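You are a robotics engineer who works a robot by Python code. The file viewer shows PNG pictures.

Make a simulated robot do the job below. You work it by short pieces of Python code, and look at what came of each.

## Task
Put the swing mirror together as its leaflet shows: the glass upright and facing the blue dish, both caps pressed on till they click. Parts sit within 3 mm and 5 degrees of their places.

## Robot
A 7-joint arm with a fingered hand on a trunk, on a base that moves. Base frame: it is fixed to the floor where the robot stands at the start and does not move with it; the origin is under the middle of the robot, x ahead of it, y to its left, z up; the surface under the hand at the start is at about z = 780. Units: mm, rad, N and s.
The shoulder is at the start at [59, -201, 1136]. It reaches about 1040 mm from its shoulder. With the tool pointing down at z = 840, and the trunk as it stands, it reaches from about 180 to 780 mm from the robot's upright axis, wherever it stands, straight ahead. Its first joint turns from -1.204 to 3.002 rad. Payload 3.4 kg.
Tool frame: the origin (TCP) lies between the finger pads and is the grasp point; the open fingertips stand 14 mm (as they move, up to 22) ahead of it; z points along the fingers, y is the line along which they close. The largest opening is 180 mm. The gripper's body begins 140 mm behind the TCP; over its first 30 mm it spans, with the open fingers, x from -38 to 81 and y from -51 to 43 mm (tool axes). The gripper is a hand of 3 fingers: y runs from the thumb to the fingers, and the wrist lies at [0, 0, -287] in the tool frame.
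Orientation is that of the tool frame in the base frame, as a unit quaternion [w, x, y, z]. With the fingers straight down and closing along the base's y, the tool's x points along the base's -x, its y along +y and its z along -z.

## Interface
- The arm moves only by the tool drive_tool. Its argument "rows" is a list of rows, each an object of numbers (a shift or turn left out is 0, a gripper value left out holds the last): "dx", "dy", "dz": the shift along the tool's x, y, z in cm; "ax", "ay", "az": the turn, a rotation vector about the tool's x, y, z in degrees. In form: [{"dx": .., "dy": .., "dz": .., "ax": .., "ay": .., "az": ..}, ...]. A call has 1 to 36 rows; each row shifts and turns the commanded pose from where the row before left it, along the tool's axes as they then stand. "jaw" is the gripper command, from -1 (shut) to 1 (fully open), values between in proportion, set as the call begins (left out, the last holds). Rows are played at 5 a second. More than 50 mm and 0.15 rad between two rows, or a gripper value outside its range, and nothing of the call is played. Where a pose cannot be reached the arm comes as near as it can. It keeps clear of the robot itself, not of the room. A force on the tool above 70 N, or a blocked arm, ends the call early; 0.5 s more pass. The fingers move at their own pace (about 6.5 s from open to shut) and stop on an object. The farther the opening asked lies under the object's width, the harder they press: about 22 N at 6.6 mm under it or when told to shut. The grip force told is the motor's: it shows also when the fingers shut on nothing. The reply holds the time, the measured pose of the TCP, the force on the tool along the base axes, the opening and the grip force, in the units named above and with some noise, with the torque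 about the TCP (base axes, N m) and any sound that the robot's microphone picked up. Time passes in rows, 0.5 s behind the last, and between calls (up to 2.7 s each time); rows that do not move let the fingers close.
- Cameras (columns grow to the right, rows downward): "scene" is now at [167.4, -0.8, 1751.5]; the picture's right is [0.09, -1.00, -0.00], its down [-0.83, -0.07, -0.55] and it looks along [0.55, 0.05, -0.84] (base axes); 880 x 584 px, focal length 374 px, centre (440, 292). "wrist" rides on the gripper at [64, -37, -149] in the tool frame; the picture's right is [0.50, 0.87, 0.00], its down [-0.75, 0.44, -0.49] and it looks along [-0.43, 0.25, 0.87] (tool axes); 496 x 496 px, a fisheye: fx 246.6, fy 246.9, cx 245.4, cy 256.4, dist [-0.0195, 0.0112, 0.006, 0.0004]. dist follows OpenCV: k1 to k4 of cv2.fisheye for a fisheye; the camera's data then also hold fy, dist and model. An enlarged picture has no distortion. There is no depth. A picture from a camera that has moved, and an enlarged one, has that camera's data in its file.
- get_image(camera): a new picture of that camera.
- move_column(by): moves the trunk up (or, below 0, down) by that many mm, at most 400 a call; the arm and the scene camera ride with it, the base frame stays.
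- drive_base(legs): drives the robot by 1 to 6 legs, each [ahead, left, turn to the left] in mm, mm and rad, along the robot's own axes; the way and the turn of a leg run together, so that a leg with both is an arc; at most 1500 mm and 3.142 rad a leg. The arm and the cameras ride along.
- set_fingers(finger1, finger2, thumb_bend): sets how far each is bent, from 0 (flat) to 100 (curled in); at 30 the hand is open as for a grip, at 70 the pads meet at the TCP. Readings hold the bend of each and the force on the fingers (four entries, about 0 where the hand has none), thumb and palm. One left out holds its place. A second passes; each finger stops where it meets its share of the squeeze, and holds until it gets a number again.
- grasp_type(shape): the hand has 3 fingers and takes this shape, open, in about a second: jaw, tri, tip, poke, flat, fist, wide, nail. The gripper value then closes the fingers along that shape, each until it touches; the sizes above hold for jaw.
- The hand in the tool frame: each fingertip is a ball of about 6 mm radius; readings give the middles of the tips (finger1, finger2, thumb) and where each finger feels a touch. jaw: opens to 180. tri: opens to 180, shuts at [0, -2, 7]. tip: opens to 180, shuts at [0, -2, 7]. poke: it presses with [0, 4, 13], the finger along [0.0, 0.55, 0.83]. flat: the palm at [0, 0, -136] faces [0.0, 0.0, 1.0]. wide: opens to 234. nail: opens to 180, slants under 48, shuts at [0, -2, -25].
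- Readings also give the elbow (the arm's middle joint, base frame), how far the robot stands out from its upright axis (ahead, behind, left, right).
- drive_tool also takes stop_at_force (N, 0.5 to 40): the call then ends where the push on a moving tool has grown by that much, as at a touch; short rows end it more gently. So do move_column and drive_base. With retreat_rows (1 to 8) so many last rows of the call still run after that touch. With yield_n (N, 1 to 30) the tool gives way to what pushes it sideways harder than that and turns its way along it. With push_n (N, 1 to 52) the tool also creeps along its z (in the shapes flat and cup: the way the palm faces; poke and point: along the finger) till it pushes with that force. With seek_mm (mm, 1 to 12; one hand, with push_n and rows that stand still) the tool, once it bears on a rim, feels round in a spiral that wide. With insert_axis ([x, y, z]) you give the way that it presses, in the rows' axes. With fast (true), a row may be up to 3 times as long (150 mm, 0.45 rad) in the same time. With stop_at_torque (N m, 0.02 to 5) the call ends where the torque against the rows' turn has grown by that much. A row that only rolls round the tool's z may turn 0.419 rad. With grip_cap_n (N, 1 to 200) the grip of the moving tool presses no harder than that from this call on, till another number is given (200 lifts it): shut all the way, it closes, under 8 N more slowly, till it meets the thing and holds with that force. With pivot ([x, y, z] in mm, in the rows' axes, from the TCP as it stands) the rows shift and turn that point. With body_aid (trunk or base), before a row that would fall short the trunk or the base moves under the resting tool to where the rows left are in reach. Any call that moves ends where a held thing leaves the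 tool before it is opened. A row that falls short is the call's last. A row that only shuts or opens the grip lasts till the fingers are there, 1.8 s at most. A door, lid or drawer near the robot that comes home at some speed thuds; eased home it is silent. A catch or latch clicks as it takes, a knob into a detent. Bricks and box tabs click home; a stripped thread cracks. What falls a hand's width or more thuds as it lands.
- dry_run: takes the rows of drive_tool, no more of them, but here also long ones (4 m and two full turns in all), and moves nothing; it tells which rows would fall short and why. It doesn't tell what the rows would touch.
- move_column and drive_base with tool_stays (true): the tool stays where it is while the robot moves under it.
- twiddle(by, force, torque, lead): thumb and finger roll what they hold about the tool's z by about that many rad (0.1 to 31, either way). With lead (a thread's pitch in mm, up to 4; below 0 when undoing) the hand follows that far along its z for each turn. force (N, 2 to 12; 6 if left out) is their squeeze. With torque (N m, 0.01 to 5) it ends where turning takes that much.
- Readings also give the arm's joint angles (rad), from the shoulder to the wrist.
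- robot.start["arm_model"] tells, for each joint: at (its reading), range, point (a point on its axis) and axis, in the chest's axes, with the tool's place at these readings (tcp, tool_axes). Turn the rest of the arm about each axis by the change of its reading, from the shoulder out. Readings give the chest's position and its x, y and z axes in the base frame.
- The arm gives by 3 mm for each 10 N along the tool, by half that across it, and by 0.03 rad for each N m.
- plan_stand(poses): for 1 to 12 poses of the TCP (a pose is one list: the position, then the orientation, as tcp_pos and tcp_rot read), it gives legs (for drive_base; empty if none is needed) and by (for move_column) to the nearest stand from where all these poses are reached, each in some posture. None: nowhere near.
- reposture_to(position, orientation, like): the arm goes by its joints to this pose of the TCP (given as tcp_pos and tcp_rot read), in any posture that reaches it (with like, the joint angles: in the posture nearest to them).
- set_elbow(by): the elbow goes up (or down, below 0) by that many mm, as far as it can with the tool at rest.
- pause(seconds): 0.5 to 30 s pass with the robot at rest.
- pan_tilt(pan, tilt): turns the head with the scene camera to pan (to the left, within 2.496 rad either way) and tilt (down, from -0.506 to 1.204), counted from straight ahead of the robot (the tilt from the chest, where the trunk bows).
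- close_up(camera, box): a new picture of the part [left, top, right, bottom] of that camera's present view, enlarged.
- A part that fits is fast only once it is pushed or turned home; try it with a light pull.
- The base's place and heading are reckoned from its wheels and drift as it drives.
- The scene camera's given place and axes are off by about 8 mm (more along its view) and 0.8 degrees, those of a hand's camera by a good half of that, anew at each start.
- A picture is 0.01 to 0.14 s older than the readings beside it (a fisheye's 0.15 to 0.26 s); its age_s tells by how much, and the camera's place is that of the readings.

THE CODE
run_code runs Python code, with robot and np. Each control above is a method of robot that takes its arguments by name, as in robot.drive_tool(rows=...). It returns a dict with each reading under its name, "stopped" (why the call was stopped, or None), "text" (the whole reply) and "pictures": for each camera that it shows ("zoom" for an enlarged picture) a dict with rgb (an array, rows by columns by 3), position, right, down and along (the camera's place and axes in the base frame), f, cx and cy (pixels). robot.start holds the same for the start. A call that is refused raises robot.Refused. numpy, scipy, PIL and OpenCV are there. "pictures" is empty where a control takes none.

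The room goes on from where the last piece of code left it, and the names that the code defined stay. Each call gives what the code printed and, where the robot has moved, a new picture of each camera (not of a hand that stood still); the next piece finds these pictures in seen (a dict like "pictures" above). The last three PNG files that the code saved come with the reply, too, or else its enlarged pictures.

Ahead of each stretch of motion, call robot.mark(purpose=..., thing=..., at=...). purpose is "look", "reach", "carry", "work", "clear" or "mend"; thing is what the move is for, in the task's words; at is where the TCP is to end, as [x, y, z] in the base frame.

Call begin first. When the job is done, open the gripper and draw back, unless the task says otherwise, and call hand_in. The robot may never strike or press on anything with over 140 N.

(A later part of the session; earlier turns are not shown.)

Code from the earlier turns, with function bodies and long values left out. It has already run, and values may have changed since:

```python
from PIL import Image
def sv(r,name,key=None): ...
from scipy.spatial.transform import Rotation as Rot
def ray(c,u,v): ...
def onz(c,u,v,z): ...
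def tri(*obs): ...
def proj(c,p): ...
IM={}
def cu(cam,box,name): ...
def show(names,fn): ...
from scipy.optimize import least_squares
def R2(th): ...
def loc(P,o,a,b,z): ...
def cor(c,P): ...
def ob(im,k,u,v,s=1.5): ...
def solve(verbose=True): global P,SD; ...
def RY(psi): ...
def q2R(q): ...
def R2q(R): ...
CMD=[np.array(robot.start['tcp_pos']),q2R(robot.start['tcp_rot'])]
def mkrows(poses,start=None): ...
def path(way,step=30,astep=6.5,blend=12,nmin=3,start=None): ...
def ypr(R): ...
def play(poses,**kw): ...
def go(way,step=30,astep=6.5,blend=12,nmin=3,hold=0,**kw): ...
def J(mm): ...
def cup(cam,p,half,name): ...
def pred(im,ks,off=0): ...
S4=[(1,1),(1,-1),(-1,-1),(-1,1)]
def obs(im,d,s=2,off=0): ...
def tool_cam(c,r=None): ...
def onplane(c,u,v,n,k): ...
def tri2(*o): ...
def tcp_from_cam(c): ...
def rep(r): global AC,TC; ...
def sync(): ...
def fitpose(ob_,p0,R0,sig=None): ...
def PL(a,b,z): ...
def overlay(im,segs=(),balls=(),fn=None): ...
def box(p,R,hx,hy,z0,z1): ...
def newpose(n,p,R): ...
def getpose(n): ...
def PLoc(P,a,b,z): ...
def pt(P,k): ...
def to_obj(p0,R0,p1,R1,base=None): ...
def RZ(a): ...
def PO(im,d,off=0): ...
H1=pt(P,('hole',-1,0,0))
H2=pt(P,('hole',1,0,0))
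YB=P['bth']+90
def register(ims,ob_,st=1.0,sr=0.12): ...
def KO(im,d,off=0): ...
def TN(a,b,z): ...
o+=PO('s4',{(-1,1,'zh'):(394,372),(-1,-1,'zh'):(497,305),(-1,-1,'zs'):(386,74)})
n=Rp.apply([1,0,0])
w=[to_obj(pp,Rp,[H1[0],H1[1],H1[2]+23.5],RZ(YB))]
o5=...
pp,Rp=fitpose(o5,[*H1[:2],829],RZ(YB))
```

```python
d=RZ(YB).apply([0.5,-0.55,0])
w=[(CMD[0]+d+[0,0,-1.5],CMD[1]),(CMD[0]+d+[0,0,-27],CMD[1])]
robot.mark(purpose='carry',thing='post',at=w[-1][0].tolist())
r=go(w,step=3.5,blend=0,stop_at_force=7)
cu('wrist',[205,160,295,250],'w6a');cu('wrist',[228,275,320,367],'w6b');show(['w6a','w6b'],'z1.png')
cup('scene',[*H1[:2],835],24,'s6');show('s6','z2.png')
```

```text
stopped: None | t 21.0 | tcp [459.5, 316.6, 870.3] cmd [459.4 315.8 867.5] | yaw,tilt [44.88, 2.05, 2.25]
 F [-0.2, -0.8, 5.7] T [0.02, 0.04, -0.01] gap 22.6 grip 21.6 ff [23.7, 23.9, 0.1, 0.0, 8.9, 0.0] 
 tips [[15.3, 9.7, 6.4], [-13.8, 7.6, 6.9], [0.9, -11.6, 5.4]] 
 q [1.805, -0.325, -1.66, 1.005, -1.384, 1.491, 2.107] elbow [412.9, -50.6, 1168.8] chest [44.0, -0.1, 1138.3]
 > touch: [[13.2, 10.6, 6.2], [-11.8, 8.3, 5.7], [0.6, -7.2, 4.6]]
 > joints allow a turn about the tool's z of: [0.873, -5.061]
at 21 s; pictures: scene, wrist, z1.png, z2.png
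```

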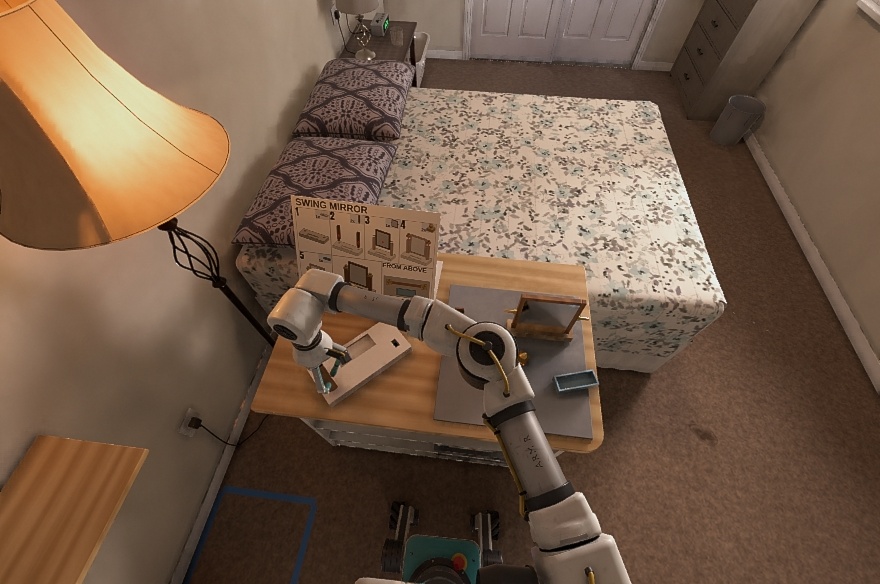

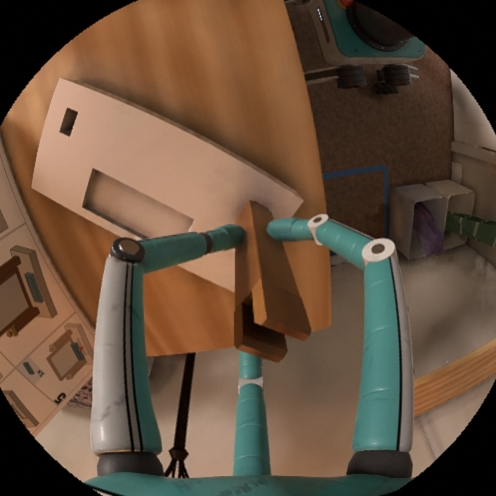

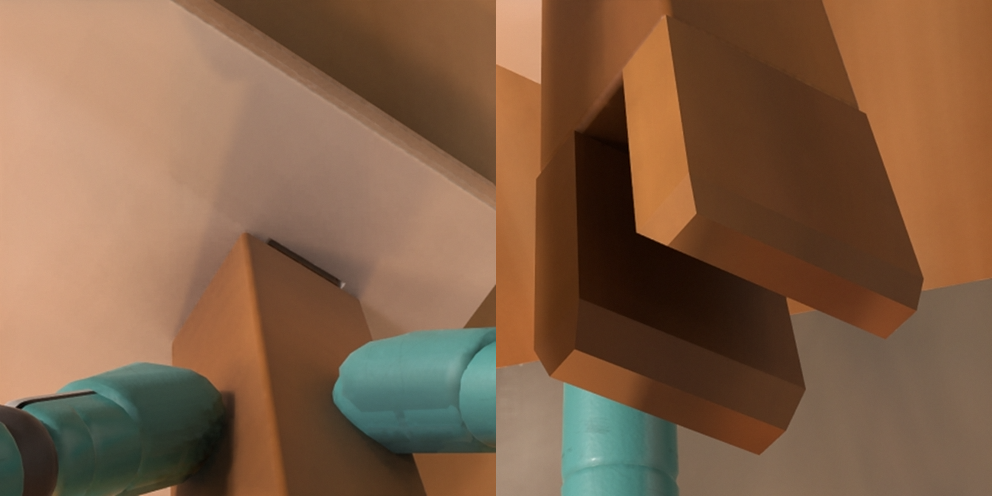

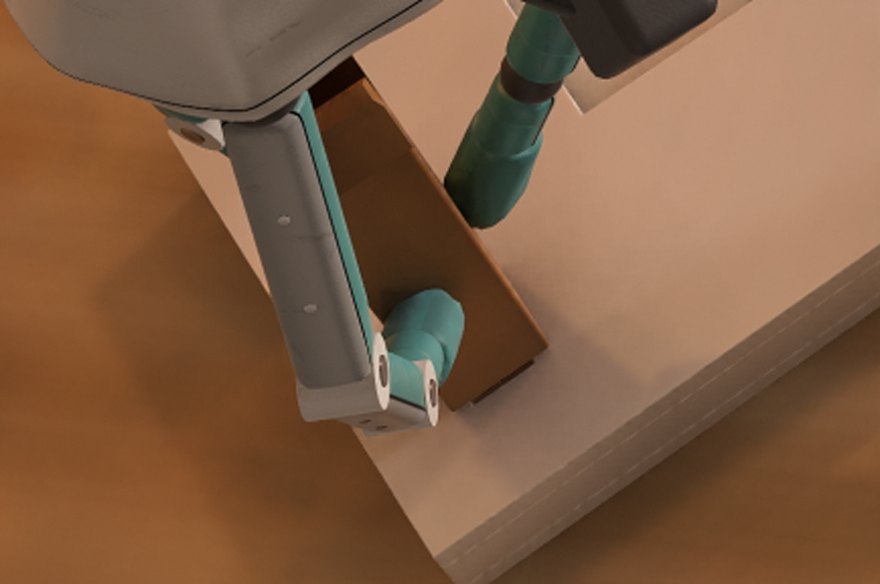

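```python
robot.mark(purpose='clear',thing='post',at=[458,318,985])
a=CMD[0].copy();Ra=CMD[1]
r=play([(a+[0,0,1.5],Ra),(a+[0,0,2.5],Ra),(a+[0,0,2.5],Ra),(a+[0,0,2.5],Ra),(a+[0,0,2.5],Ra)],jaw=J(54))
assert r['finger_gap']>40
r=go([([457,319,985],RY(43))],step=25)
robot.mark(purpose='reach',thing='post',at=[629.2,-1.2,872])
r=go([([629.2,-1.2,992],RY(-1.6)),([629.2,-1.2,872],RY(-1.6))],step=28,blend=10,hold=1)
cu('wrist',[205,160,295,250],'w7a');cu('wrist',[215,265,320,370],'w7b');show(['w7a','w7b'],'z1.png')
cup('scene',[*H1[:2],875],28,'s7');show('s7','z2.png')
pred('w7a',[('hold','pL',a,b,'zh') for a,b in S4]);pred('w7b',[('post','pL',a,b,'zu') for a,b in S4],496)
```

```text
stopped: None | t 22.2 | tcp [460.5, 316.2, 869.5] cmd [459.4 315.8 870. ] | yaw,tilt [44.88, 2.05, 2.25]
 F [0.0, 0.6, 0.3] T [0.0, -0.02, 0.0] gap 54.2 grip 0.2 ff [0.1, 0.0, 0.1, 0.0, 0.1, 0.0] 
 tips [[29.7, 17.4, 6.5], [-28.4, 16.6, 7.4], [-0.5, -31.5, 6.9]] 
 q [1.805, -0.325, -1.66, 1.007, -1.384, 1.491, 2.108] elbow [412.9, -50.6, 1168.8] chest [43.5, 0.1, 1137.3]
 > mean force: [0.25, -0.24, -0.04]
 > joints allow a turn about the tool's z of: [0.873, -5.061]
stopped: None | t 23.9 | tcp [457.0, 319.9, 983.8] cmd [457. 319. 985.] | yaw,tilt [43.18, 0.28, -0.23]
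 F [0.3, -0.2, -0.5] T [-0.04, 0.01, -0.01] gap 55.1 grip 0.1 ff [0.0, 0.1, 0.1, 0.1, 0.0, 0.1] 
 tips [[29.7, 17.4, 6.5], [-28.6, 16.0, 7.7], [0.1, -33.1, 7.1]] 
 q [1.991, -0.382, -1.562, 0.895, -1.3, 1.662, 2.108] elbow [388.5, -27.1, 1232.6] chest [43.3, 0.3, 1137.4]
 > joints allow a turn about the tool's z of: [0.873, -5.061]
stopped: None | t 29.4 | tcp [628.9, -0.5, 873.9] cmd [629.2  -1.2 872. ] | yaw,tilt [-1.6, 0.12, -0.46]
 F [-1.0, -0.2, 0.2] T [0.02, 0.01, 0.01] gap 55.1 grip 0.1 ff [0.1, 0.1, 0.0, 0.1, 0.1, 0.0] 
 tips [[29.7, 17.4, 6.5], [-28.6, 16.0, 7.7], [0.1, -33.1, 7.1]] 
 q [1.826, 0.328, -1.702, 1.241, -1.438, 1.531, 2.499] elbow [430.1, -296.9, 1179.0] chest [43.1, -4.4, 1136.2]
 > joints allow a turn about the tool's z of: [0.524, -5.411]
w7a {('hold', 'pL', 1, 1, 'zh'): (289, 486), ('hold', 'pL', 1, -1, 'zh'): (100, 386), ('hold', 'pL', -1, -1, 'zh'): (241, 141), ('hold', 'pL', -1, 1, 'zh'): (442, 262)}
w7b {('post', 'pL', 1, 1, 'zu'): (729, 405), ('post', 'pL', 1, -1, 'zu'): (535, 325), ('post', 'pL', -1, -1, 'zu'): (650, 173), ('post', 'pL', -1, 1, 'zu'): (857, 269)}
at 29 s; pictures: scene, wrist, z1.png, z2.png
```

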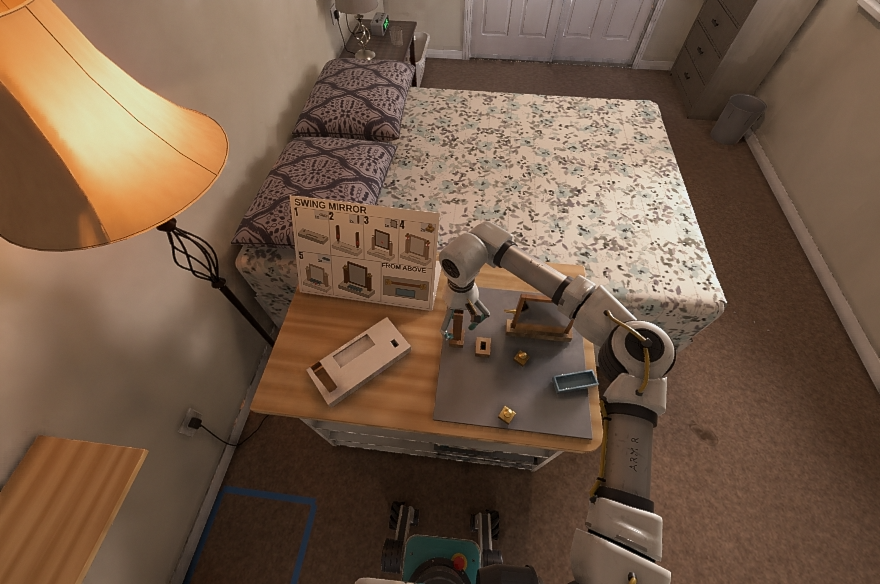

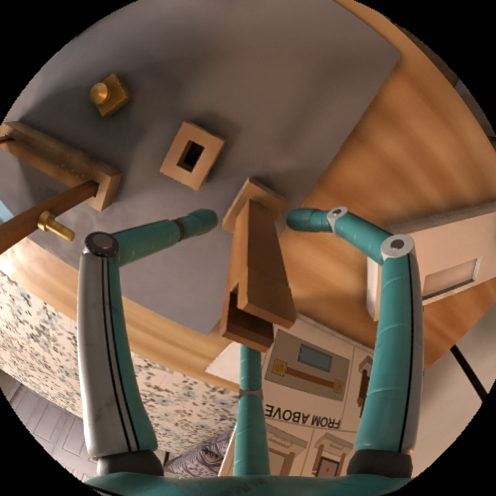

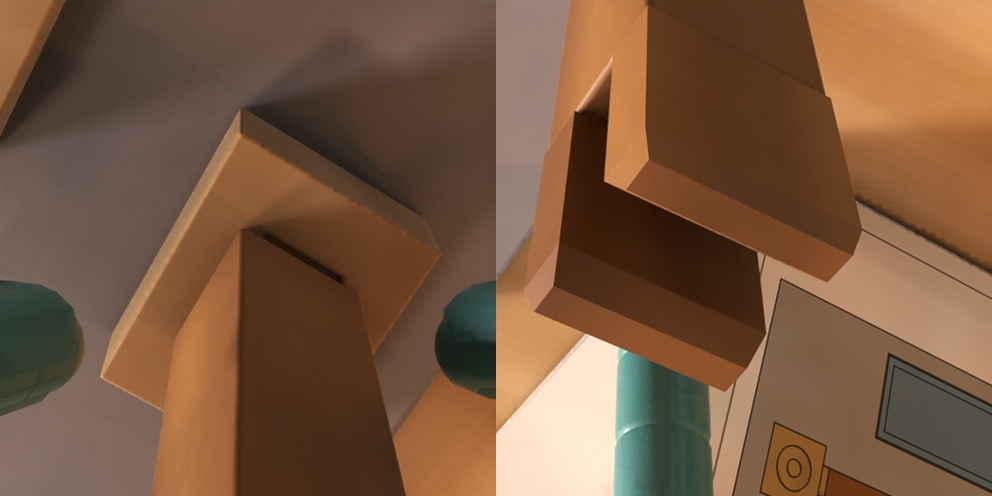

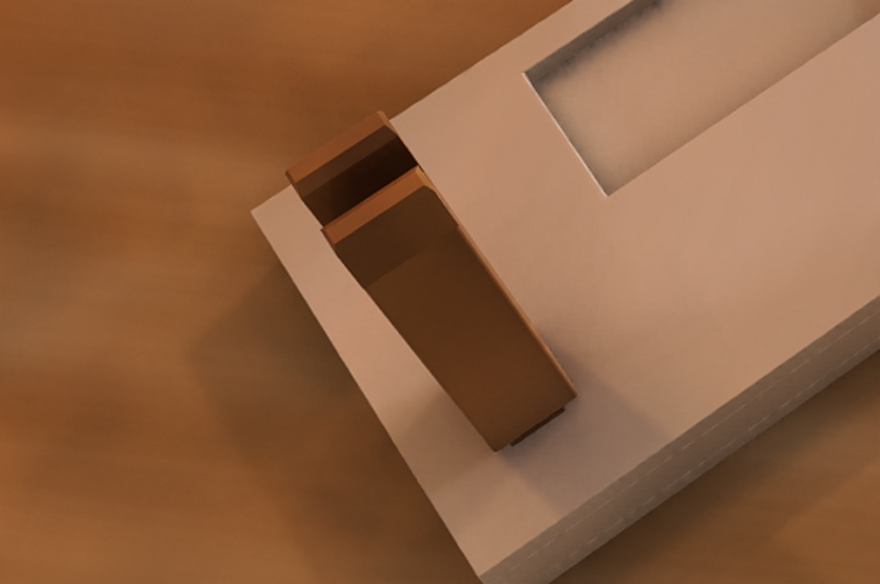

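```python
register(['w7a','w7b'],KO('w7a',{('hold','pL',1,-1,'zh'):(100,377),('hold','pL',-1,-1,'zh'):(240,133),('hold','pL',-1,1,'zh'):(441,254)})+KO('w7b',{('post','pL',1,1,'zu'):(727,391),('post','pL',1,-1,'zu'):(535,312),('post','pL',-1,-1,'zu'):(648,160),('post','pL',-1,1,'zu'):(854,256)},496))
print(tcp_from_cam(IM['w7a'])[0])
r=play([tuple(CMD)]*7,jaw=-1,grip_cap_n=16)
cu('wrist',[205,160,295,250],'w8a');cu('wrist',[215,265,320,370],'w8b');show(['w8a','w8b'],'z1.png')
```

```text
reg [0.36, 0.38, 0.83, 0.06, -0.13, 0.0] res [-0.1, 1.1, 0.1, 0.2, -0.2, -0.1, 0.3, 0.7, -1.1, -0.7, 0.2, -0.3, 0.5, -0.1]
[628.7   0.4 872.9]
stopped: None | t 32.7 | tcp [628.6, -0.7, 872.9] cmd [629.2  -1.2 872. ] | yaw,tilt [-1.6, 0.12, -0.34]
 F [0.5, 0.2, 0.6] T [0.01, 0.02, 0.0] gap 21.7 grip 16.1 ff [15.1, 14.9, 0.0, 0.0, 8.8, 0.0] 
 tips [[16.5, 8.1, 6.0], [-14.1, 5.7, 6.3], [-0.2, -8.7, 5.3]] 
 q [1.826, 0.33, -1.702, 1.241, -1.44, 1.529, 2.499] elbow [430.1, -296.9, 1179.0] chest [43.2, -4.3, 1136.2]
 > mean force: [0.05, 0.18, 0.03]
 > touch: [[12.6, 7.9, 6.1], [-11.2, 6.4, 6.1], [0.1, -5.9, 4.9]]
 > joints allow a turn about the tool's z of: [0.524, -5.411]
at 33 s; pictures: scene, wrist, z1.png
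```

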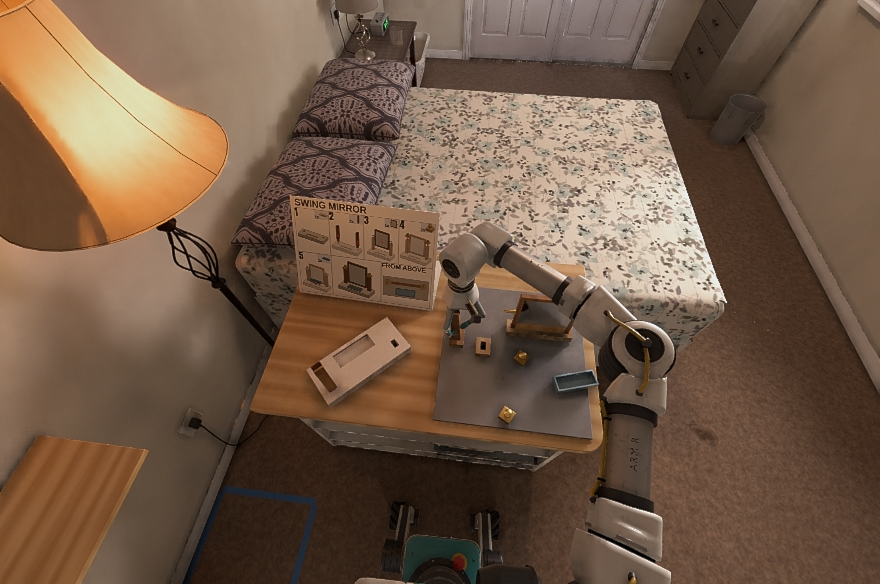

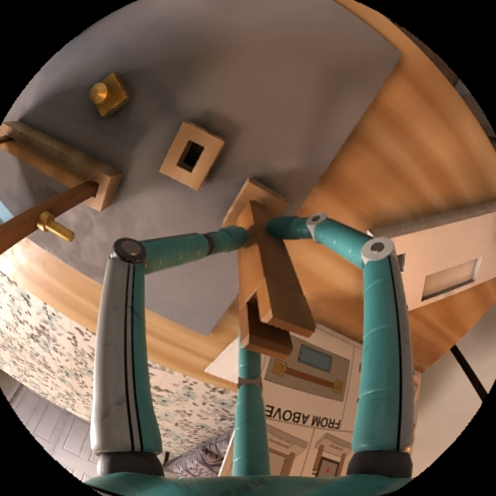

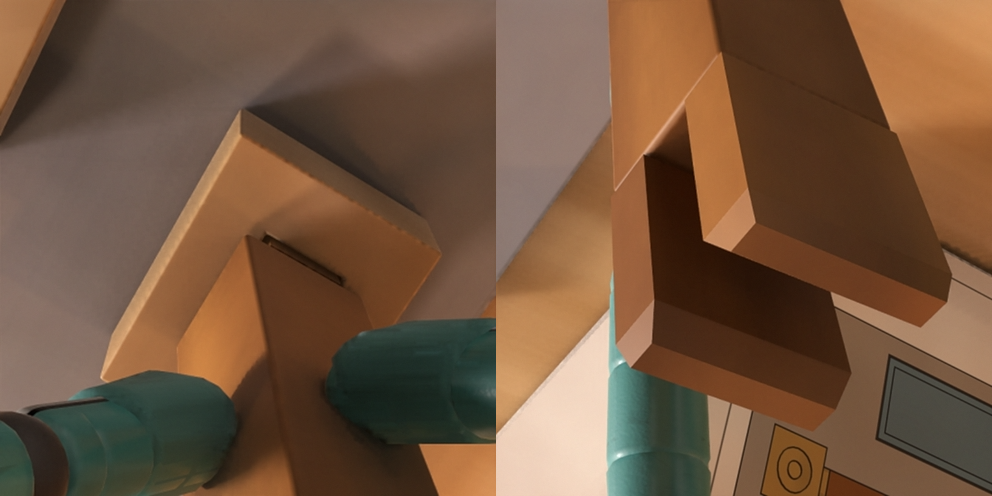

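```python
register(['w8a','w8b'],KO('w8a',{('hold','pL',1,-1,'zh'):(101,377),('hold','pL',-1,-1,'zh'):(241,133),('hold','pL',-1,1,'zh'):(442,255)}))
o=PO('w8b',{(-1,-1,'zq'):(747,190),(-1,1,'zq'):(952,274),(1,-1,'zq'):(615,344),(-1,-1,'zu'):(756,222),(-1,1,'zu'):(948,301),(1,-1,'zu'):(631,367),(1,1,'zu'):(816,431),(-1,-1,'zs'):(720,52),(-1,1,'zs'):(896,134),(1,-1,'zs'):(614,191),(-.5,-1,'zs'):(684,102),(.5,-1,'zs'):(644,155)},496)+PO('w8a',{(-1,-1,'zh'):(246,235),(1,-1,'zh'):(177,347),(-1,1,'zh'):(360,299)})
pp,Rp=fitpose(o,[629,3,806],RZ(0))
w=[to_obj(pp,Rp,[629.3,3.5,808],RZ(-1.6)),to_obj(pp,Rp,[629.3,3.5,840],RZ(-1.6))]
w2=[to_obj(pp,Rp,[627,12,862],RZ(2)),to_obj(pp,Rp,[H2[0]+2,H2[1]-12,860],RZ(YB)),to_obj(pp,Rp,[H2[0],H2[1],834],RZ(YB))]
robot.mark(purpose='carry',thing='post',at=w2[-1][0].tolist())
ps=path(w,step=9,astep=2.5,blend=2);ps+=path(w2,step=24,blend=8,start=ps[-1]);r=play(ps+[ps[-1]]*2)
cu('wrist',[205,160,295,250],'w9a');cu('wrist',[215,265,320,370],'w9b');show(['w9a','w9b'],'z1.png')
cup('scene',[*H2[:2],835],24,'s9');show('s9','z2.png')
```

```text
reg [1.35, 0.84, 0.16, 0.04, -0.07, 0.02] res [0.1, 0.6, 0.5, 0.6, -0.5, -0.7]
res [0.2, -1.0, -1.4, 0.1, 3.5, -0.2, -1.5, 0.3, 0.8, 0.7, -0.5, 0.6, -0.6, 0.2, 0.8, 0.7, -1.1, -1.0, -0.7, 4.8, 1.1, -1.7, 1.1, -1.5, -1.1, -2.0, -1.2, 1.1, 3.8, 0.6]
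pose [629.4   3.9 807.1] zyx [-1.67, -0.1, -4.15] axis [-0.0017, 0.0724, 0.9974]
stopped: None | t 37.1 | tcp [599.6, 169.7, 899.8] cmd [599.2 168.9 898.3] | yaw,tilt [43.01, 2.54, 2.69]
 F [0.1, 0.3, -0.8] T [0.01, -0.03, 0.0] gap 20.0 grip 16.0 ff [17.3, 17.6, 0.0, 0.0, 4.0, 0.0] 
 tips [[16.5, 9.4, 7.1], [-14.0, 7.0, 5.7], [-0.2, -8.7, 5.3]] 
 q [1.81, -0.03, -1.621, 0.958, -1.393, 1.574, 1.806] elbow [440.1, -158.4, 1176.6] chest [45.1, -1.2, 1138.0]
 > mean force: [0.22, 0.0, -0.73]
 > touch: [[12.8, 10.6, 6.6], [-11.0, 8.1, 6.7], [-0.5, -4.4, 5.7]]
 > joints allow a turn about the tool's z of: [1.222, -4.712]
at 37 s; pictures: scene, wrist, z1.png, z2.png
```

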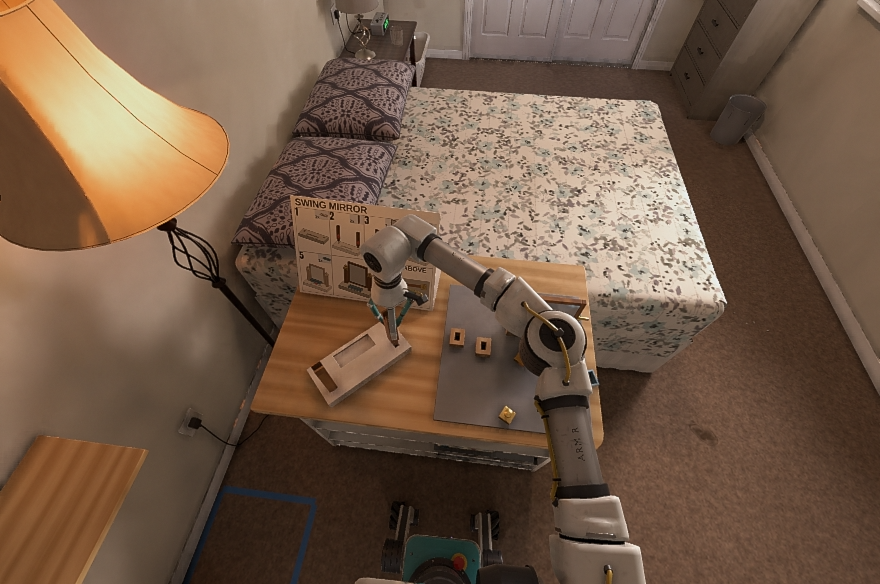

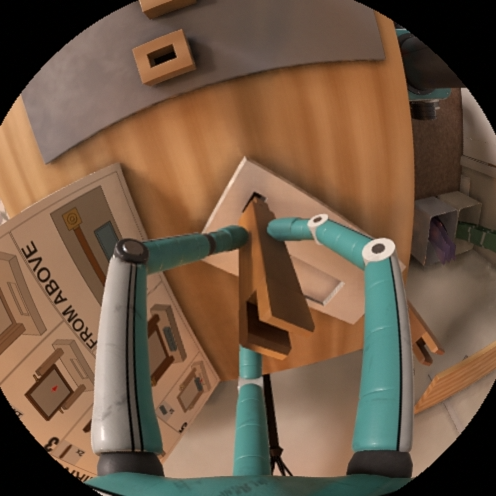

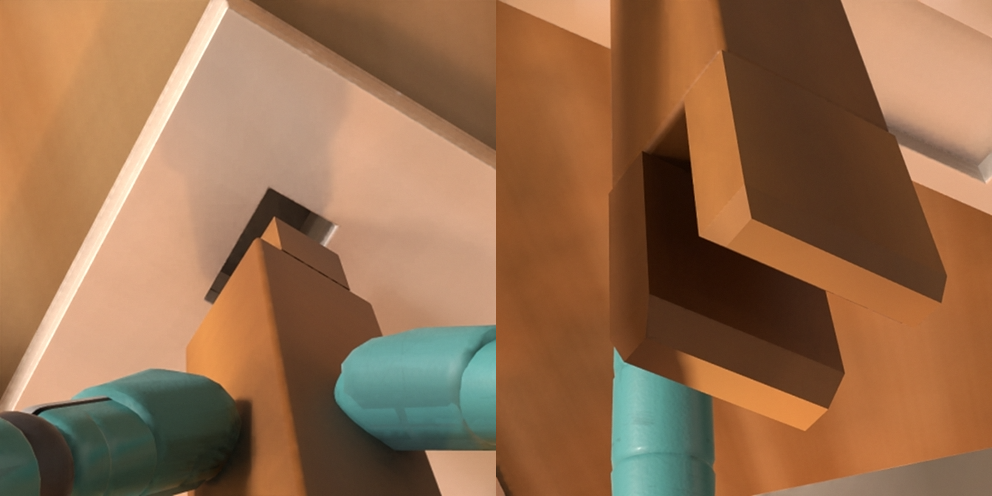

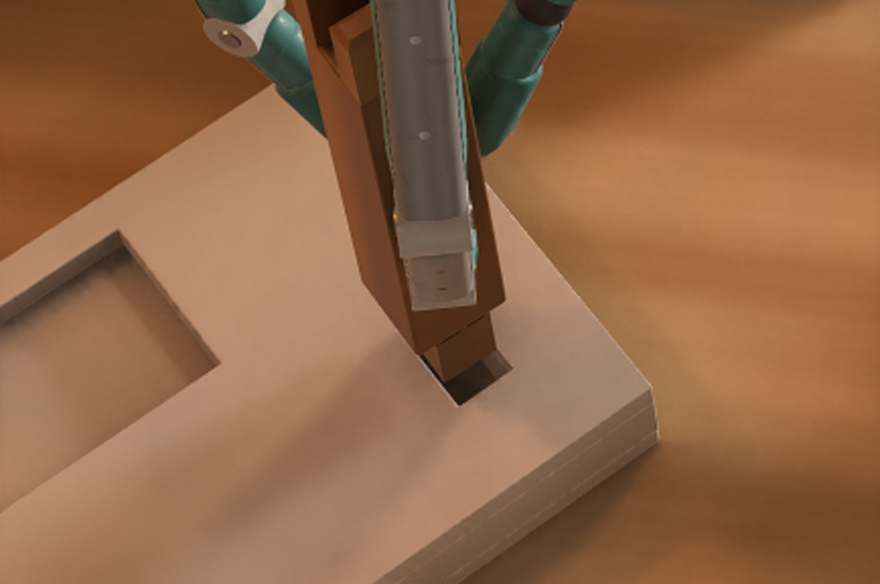

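```python
cu('wrist',[400,318,452,372],'w9c')
register(['w9a','w9b','w9c'],KO('w9a',{('hole',1,1,1):(204,299),('hole',1,1,-1):(269,186),('hole',1,-1,-1):(339,226),('base',1,-1,'zb'):(229,9)})+KO('w9b',{('pock',-1,1,'zb'):(984,185)},496))
register(['s9'],KO('s9',{('hole',1,1,-1):(513,368),('hole',1,-1,-1):(458,407),('base',1,-1,'zb'):(652,385),('pock',1,1,'zb'):(119,230),('pock',1,-1,'zb'):(220,364)}))
o=PO('w9b',{(-1,-1,'zq'):(746,186),(-1,1,'zq'):(947,275),(1,-1,'zq'):(610,340),(-1,-1,'zu'):(752,219),(-1,1,'zu'):(942,303),(1,-1,'zu'):(623,362),(1,1,'zu'):(805,431),(-1,-1,'zs'):(722,49),(-1,1,'zs'):(895,136),(1,-1,'zs'):(610,188),(-.5,-1,'zs'):(684,100),(.5,-1,'zs'):(642,151)},496)+PO('w9a',{(-1,-1,'zh'):(257,236),(1,-1,'zh'):(186,347),(-1,1,'zh'):(371,303)})
o+=PO('s9',{(-1,1,'zh'):(418,356),(-1,-1,'zh'):(507,298),(1,1,'zh'):(361,279),(-1,1,'zs'):(360,104)})
pp,Rp=fitpose(o,[*H2[:2],834],RZ(YB))
print('tip - hole (hole axes)',RZ(YB).inv().apply(pp+Rp.apply([0,0,-20])-H2))
for a,b in[((274,217),(497,348)),((339,255),(445,383))]:
    q,e=tri2(('w9a',*a),('s9',*b));print(RZ(YB).inv().apply(q-H2),e)
```

```text
reg [1.32, 2.27, 0.15, 0.04, -0.09, 0.02] res [-0.5, 0.5, 0.4, 2.0, -1.1, 0.8, 0.5, -1.4, 0.5, -1.7]
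reg [-0.1, -0.05, 0.05, 0.03, 0.01, -0.07] res [-0.1, 0.4, 0.1, -0.5, 0.0, 1.9, -0.7, -1.0, 0.7, -0.6]
res [-1.0, -0.8, -1.3, 2.3, 1.4, -2.0, -0.5, -0.5, 1.2, 1.5, -0.2, -0.1, 0.9, 0.9, -0.3, 1.5, -1.8, 0.4, -0.1, 3.5, 0.6, -2.7, 1.0, -1.2, -1.6, -0.5, -3.0, 1.6, 1.0, 2.6, 0.3, 1.5, 2.0, 1.9, 0.5, 0.9, 1.4, 3.5]
pose [593.8 177.5 832.6] zyx [41.51, 0.62, 0.73] axis [0.0109, -0.0127, 0.9999]
tip - hole (hole axes) [2.2 0.6 7.4]
[-10.2  -6.1   9.1] [0.1, 0.1]
[-10.    8.2   9.1] [0.1, 0.1]
at 37 s; pictures: 109_zoom.png
```

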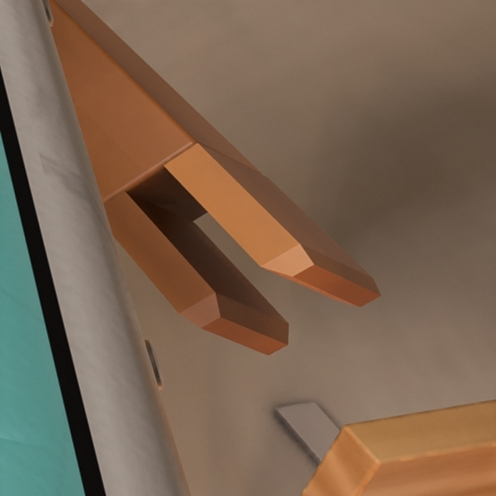

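```python
pp=pp+RZ(YB).apply([-.1,.2,0])
w=[to_obj(pp,Rp,[H2[0],H2[1],H2[2]+22],RZ(YB))]
robot.mark(purpose='carry',thing='post',at=(w[-1][0]-[0,0,23]).tolist())
r=go(w,step=5,astep=2.5,hold=1)
cu('wrist',[205,160,295,250],'w10a');cu('wrist',[215,265,320,370],'w10b');show(['w10a','w10b'],'z1.png')
cup('scene',[*H2[:2],835],24,'s10');show('s10','z2.png')
```

```text
stopped: None | t 38.6 | tcp [599.1, 168.2, 893.8] cmd [597.6 168.1 893.1] | yaw,tilt [45.24, 2.43, 1.97]
 F [-0.3, 0.1, -0.5] T [-0.02, -0.04, -0.04] gap 19.8 grip 16.0 ff [17.6, 17.6, 0.0, 0.1, 4.1, 0.0] 
 tips [[17.1, 9.8, 6.6], [-14.0, 7.0, 5.7], [-0.2, -8.7, 5.3]] 
 q [1.806, -0.033, -1.628, 0.965, -1.403, 1.571, 1.775] elbow [440.4, -157.0, 1172.0] chest [45.1, -1.3, 1138.0]
 > touch: [[13.4, 10.2, 6.3], [-11.4, 8.3, 6.8], [-0.2, -4.9, 6.1]]
 > joints allow a turn about the tool's z of: [1.222, -4.712]
at 39 s; pictures: scene, wrist, z1.png, z2.png
```

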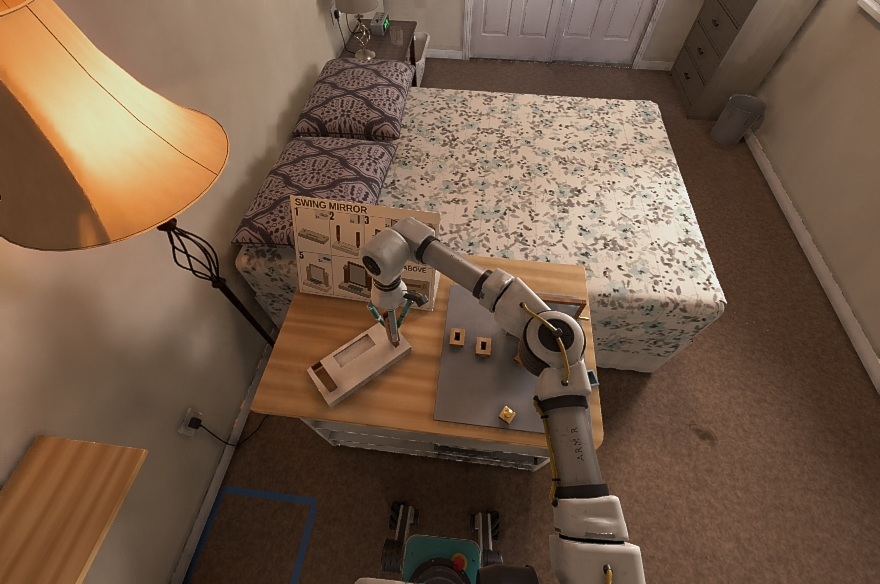

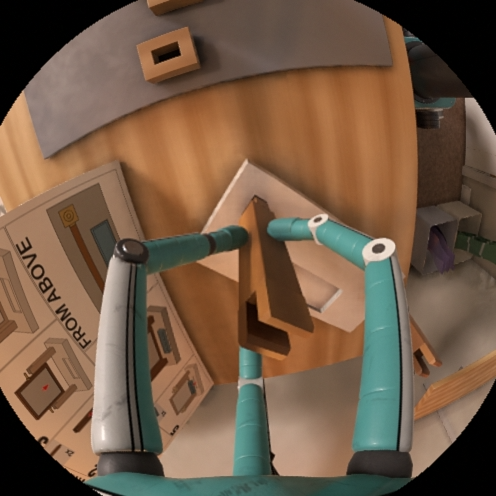

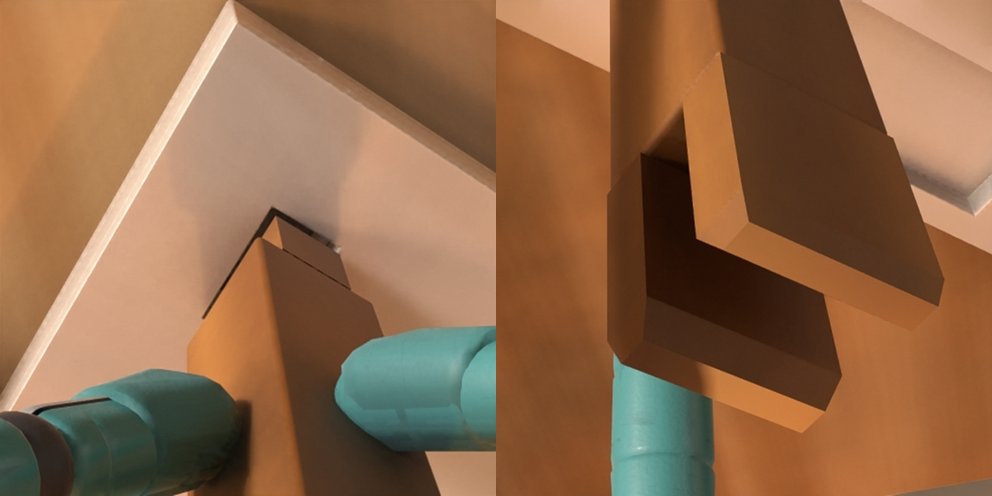

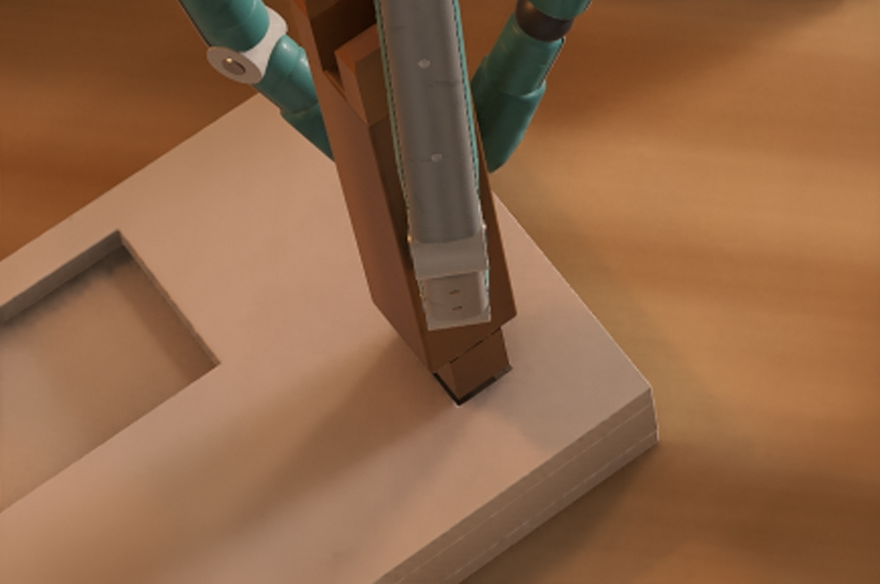

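```python
d=RZ(YB).apply([-0.2,-0.2,0])
r=go([(CMD[0]+d+[0,0,-24.5],CMD[1])],step=3.5,blend=0,stop_at_force=7)
cu('wrist',[205,160,295,250],'w11a');cu('wrist',[215,265,320,370],'w11b');show(['w11a','w11b'],'z1.png')
cup('scene',[*H2[:2],835],24,'s11');show('s11','z2.png')
```

```text
stopped: None | t 40.9 | tcp [597.9, 168.6, 871.0] cmd [597.6 167.8 868.6] | yaw,tilt [45.24, 2.33, 2.01]
 F [-0.5, -0.6, 4.6] T [-0.01, 0.01, 0.01] gap 19.8 grip 15.9 ff [18.1, 17.9, 0.0, 0.1, 3.7, 0.0] 
 tips [[17.1, 9.8, 6.6], [-14.0, 7.0, 5.7], [0.5, -9.1, 5.9]] 
 q [1.777, -0.031, -1.644, 0.972, -1.419, 1.541, 1.778] elbow [443.4, -155.2, 1161.9] chest [44.1, -2.0, 1136.4]
 > touch: [[14.1, 10.9, 6.2], [-10.7, 6.8, 5.4], [0.0, -4.6, 6.1]]
 > joints allow a turn about the tool's z of: [1.222, -4.712]
at 41 s; pictures: scene, wrist, z1.png, z2.png
```

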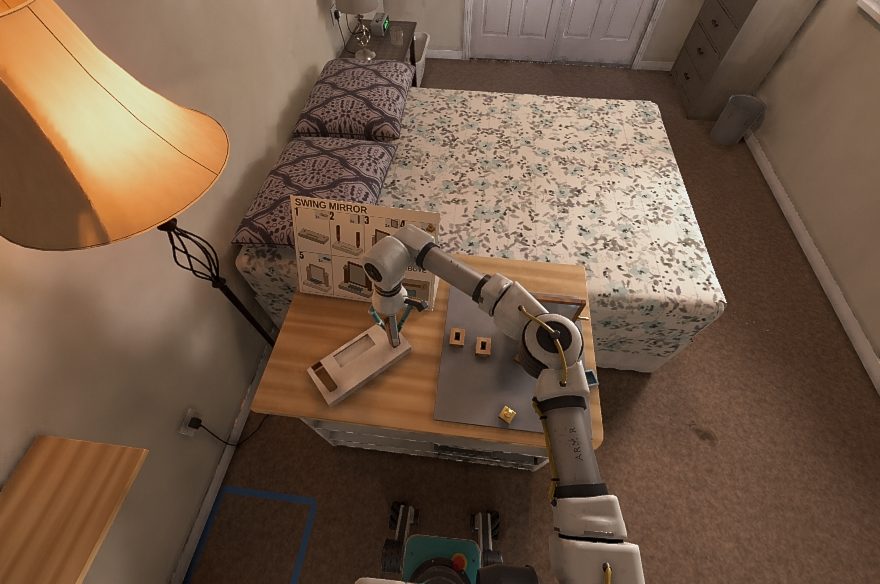

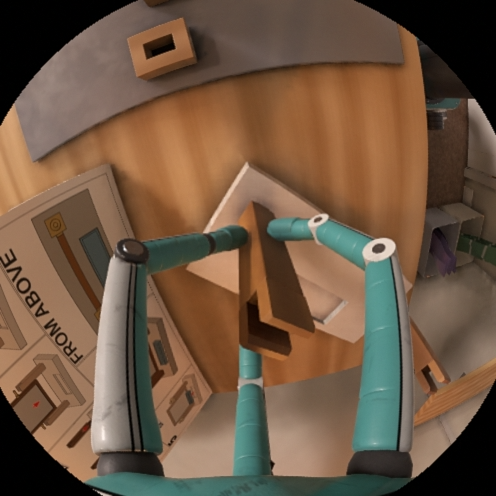

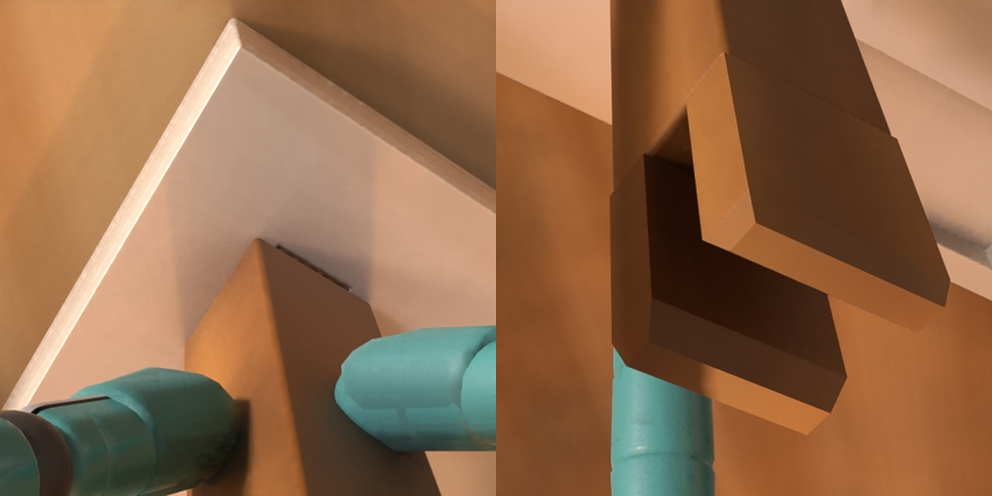

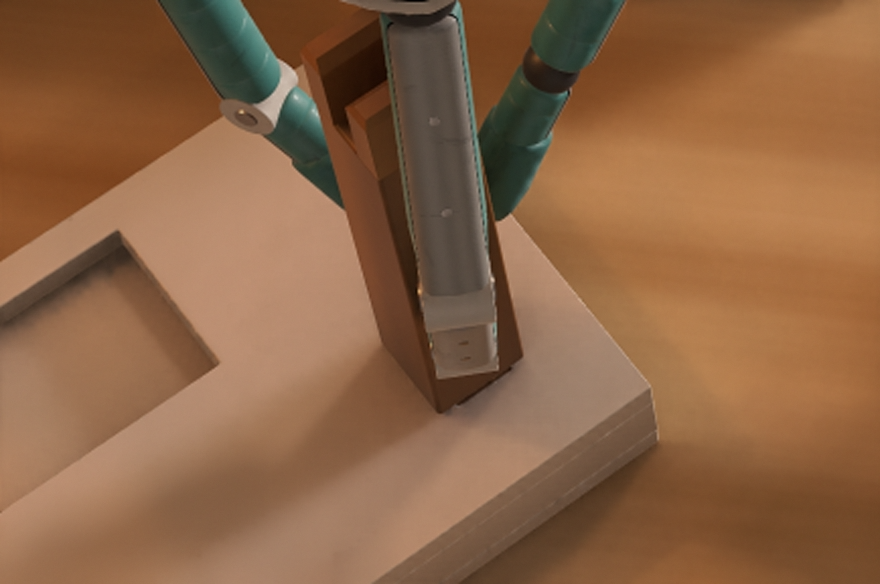

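```python
nB=RZ(YB).apply([1,0,0]);uB=RZ(YB).apply([0,1,0]);MC=(H1+H2)/2
print('bar',[onplane(cor(IM['zm'],P),*uv,[1,0,0],668) for uv in[(400,148),(396,174)]])
w=[([596,172,1000],RY(47)),([668.4,-229,1000],RY(88.5)),([668.4,-229,969],RY(88.5)),([668.4,-229,1045],RY(88.5)),([560,-70,1045],RY(200)),([480,80,1045],RY(300)),([458,187,1045],RY(313.4)),([526,251,1045],RY(313.4)),([526,251,1005],RY(313.4))]
t=robot.dry_run(rows=mkrows(w))['text'];print(t)
if t.startswith('every'):
    robot.mark(purpose='clear',thing='post',at=[594,174,985])
    a=CMD[0].copy();Ra=CMD[1]
    r=play([(a+[0,0,1.5],Ra)]+[(a+[0,0,2.5],Ra)]*4,jaw=J(54),grip_cap_n=200)
    assert r['finger_gap']>40
    robot.mark(purpose='reach',thing='mirror',at=[668.4,-229,969])
    r=go([([594,174,1000],RY(45)),([664,-205,1012],RY(88.5)),([668.4,-229,996],RY(88.5))],step=28,blend=9,hold=1)
    cu('wrist',[150,130,350,330],'w12a');cu('wrist',[200,190,300,290],'w12b');show(['w12a','w12b'],'z1.png')
    cup('scene',[*MC[:2],870],50,'s12');show('s12','z2.png')
```

```text
bar [array([ 668. , -187.9,  970.5]), array([ 668. , -189.4,  958. ])]
every row is in reach
fingertips at the last pose, as now bent (base frame): [[522.0, 271.0, 998.0], [541.0, 247.0, 998.0], [520.0, 246.0, 998.0]]
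stopped: None | t 42.4 | tcp [597.8, 170.0, 869.8] cmd [597.6 167.8 871.1] | yaw,tilt [45.24, 2.43, 1.97]
 F [-0.2, 0.0, -0.1] T [0.03, -0.01, -0.02] gap 54.7 grip 0.0 ff [0.0, 0.1, 0.0, 0.0, 0.0, 0.0] 
 tips [[29.1, 17.1, 7.4], [-29.8, 16.4, 7.4], [-0.5, -32.9, 7.1]] 
 q [1.777, -0.031, -1.644, 0.972, -1.419, 1.543, 1.778] elbow [443.4, -155.2, 1161.9] chest [44.1, -0.7, 1137.7]
 > mean force: [-0.25, 0.17, 0.09]
 > joints allow a turn about the tool's z of: [1.222, -4.712]
stopped: None | t 47.3 | tcp [668.3, -228.4, 995.5] cmd [ 668.4 -229.   996. ] | yaw,tilt [88.38, 0.16, -0.16]
 F [1.0, 0.0, -1.1] T [0.01, 0.0, 0.02] gap 54.7 grip 0.0 ff [0.0, 0.0, 0.0, 0.0, 0.0, 0.1] 
 tips [[29.1, 17.1, 7.4], [-29.8, 16.4, 7.4], [-0.5, -32.9, 7.1]] 
 q [1.937, 0.668, -1.574, 1.141, -1.468, 1.777, 0.511] elbow [370.9, -415.3, 1211.1] chest [43.5, -6.3, 1139.3]
 > joints allow a turn about the tool's z of: [2.443, -3.491]
at 47 s; pictures: scene, wrist, z1.png, z2.png
```

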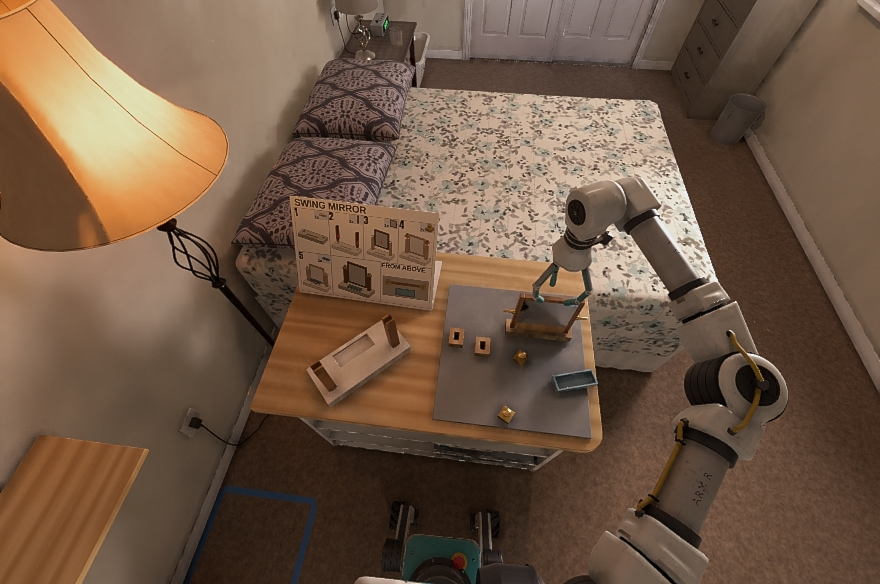

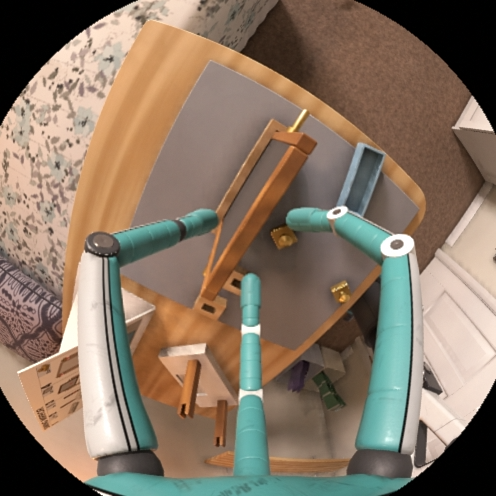

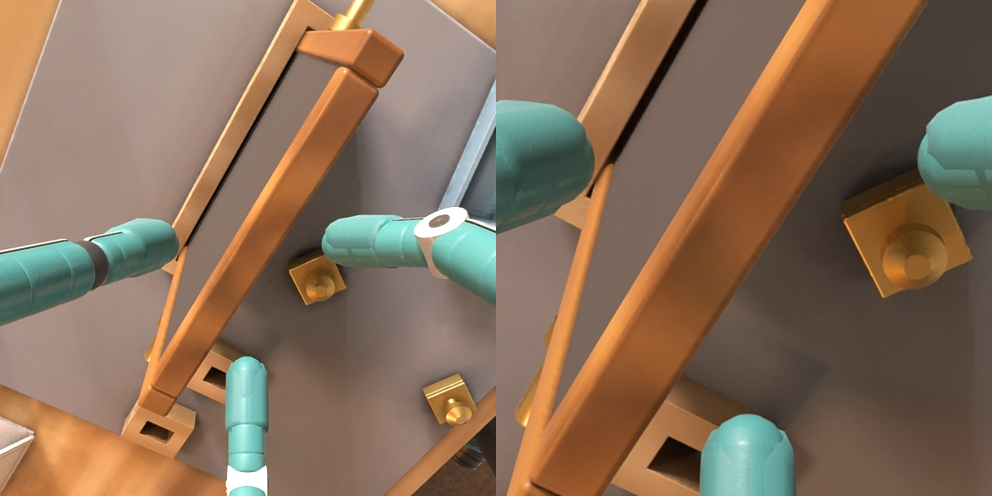

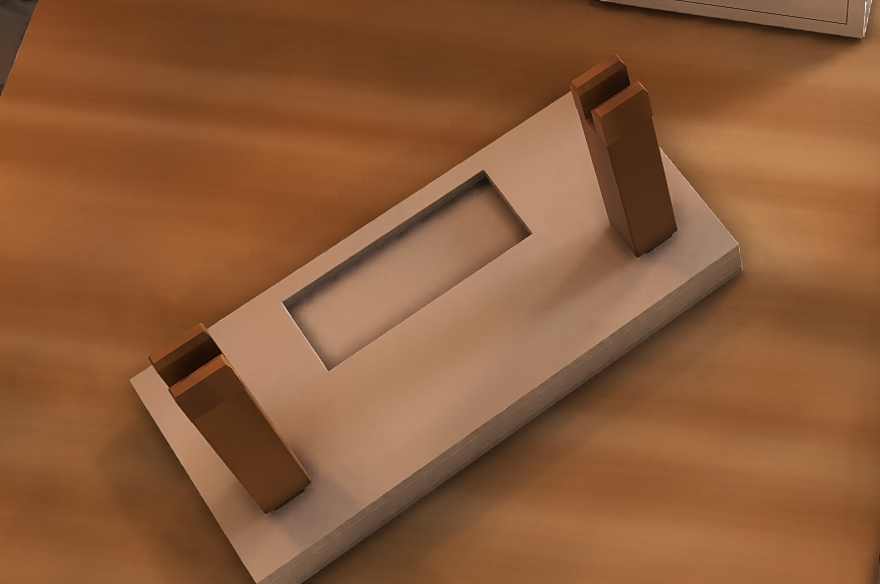

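```python
cu('wrist',[262,100,327,165],'w12c')
pm=np.array([P['mx'],P['my'],P['zm']]);Rm=RZ(P['mth'])
sg=box(pm,Rm,6,80,-180,0)+[(pt(P,('pin',1)),pt(P,('pin',-1)))]+box(pt(P,('cap','c2',0,0,'zc')),RZ(P['c2th']),16,16,-12,0)
Image.fromarray(np.hstack([overlay('w12c',sg),overlay('w12b',sg)])).save('z1.png')
cup('scene',pm-[0,0,70],34,'s12m');overlay('s12m',sg,fn='z2.png')
print(tcp_from_cam(IM['w12c'])[0])
```

```text
[ 667.4 -229.7  995.1]
at 47 s; pictures: z1.png, z2.png
```

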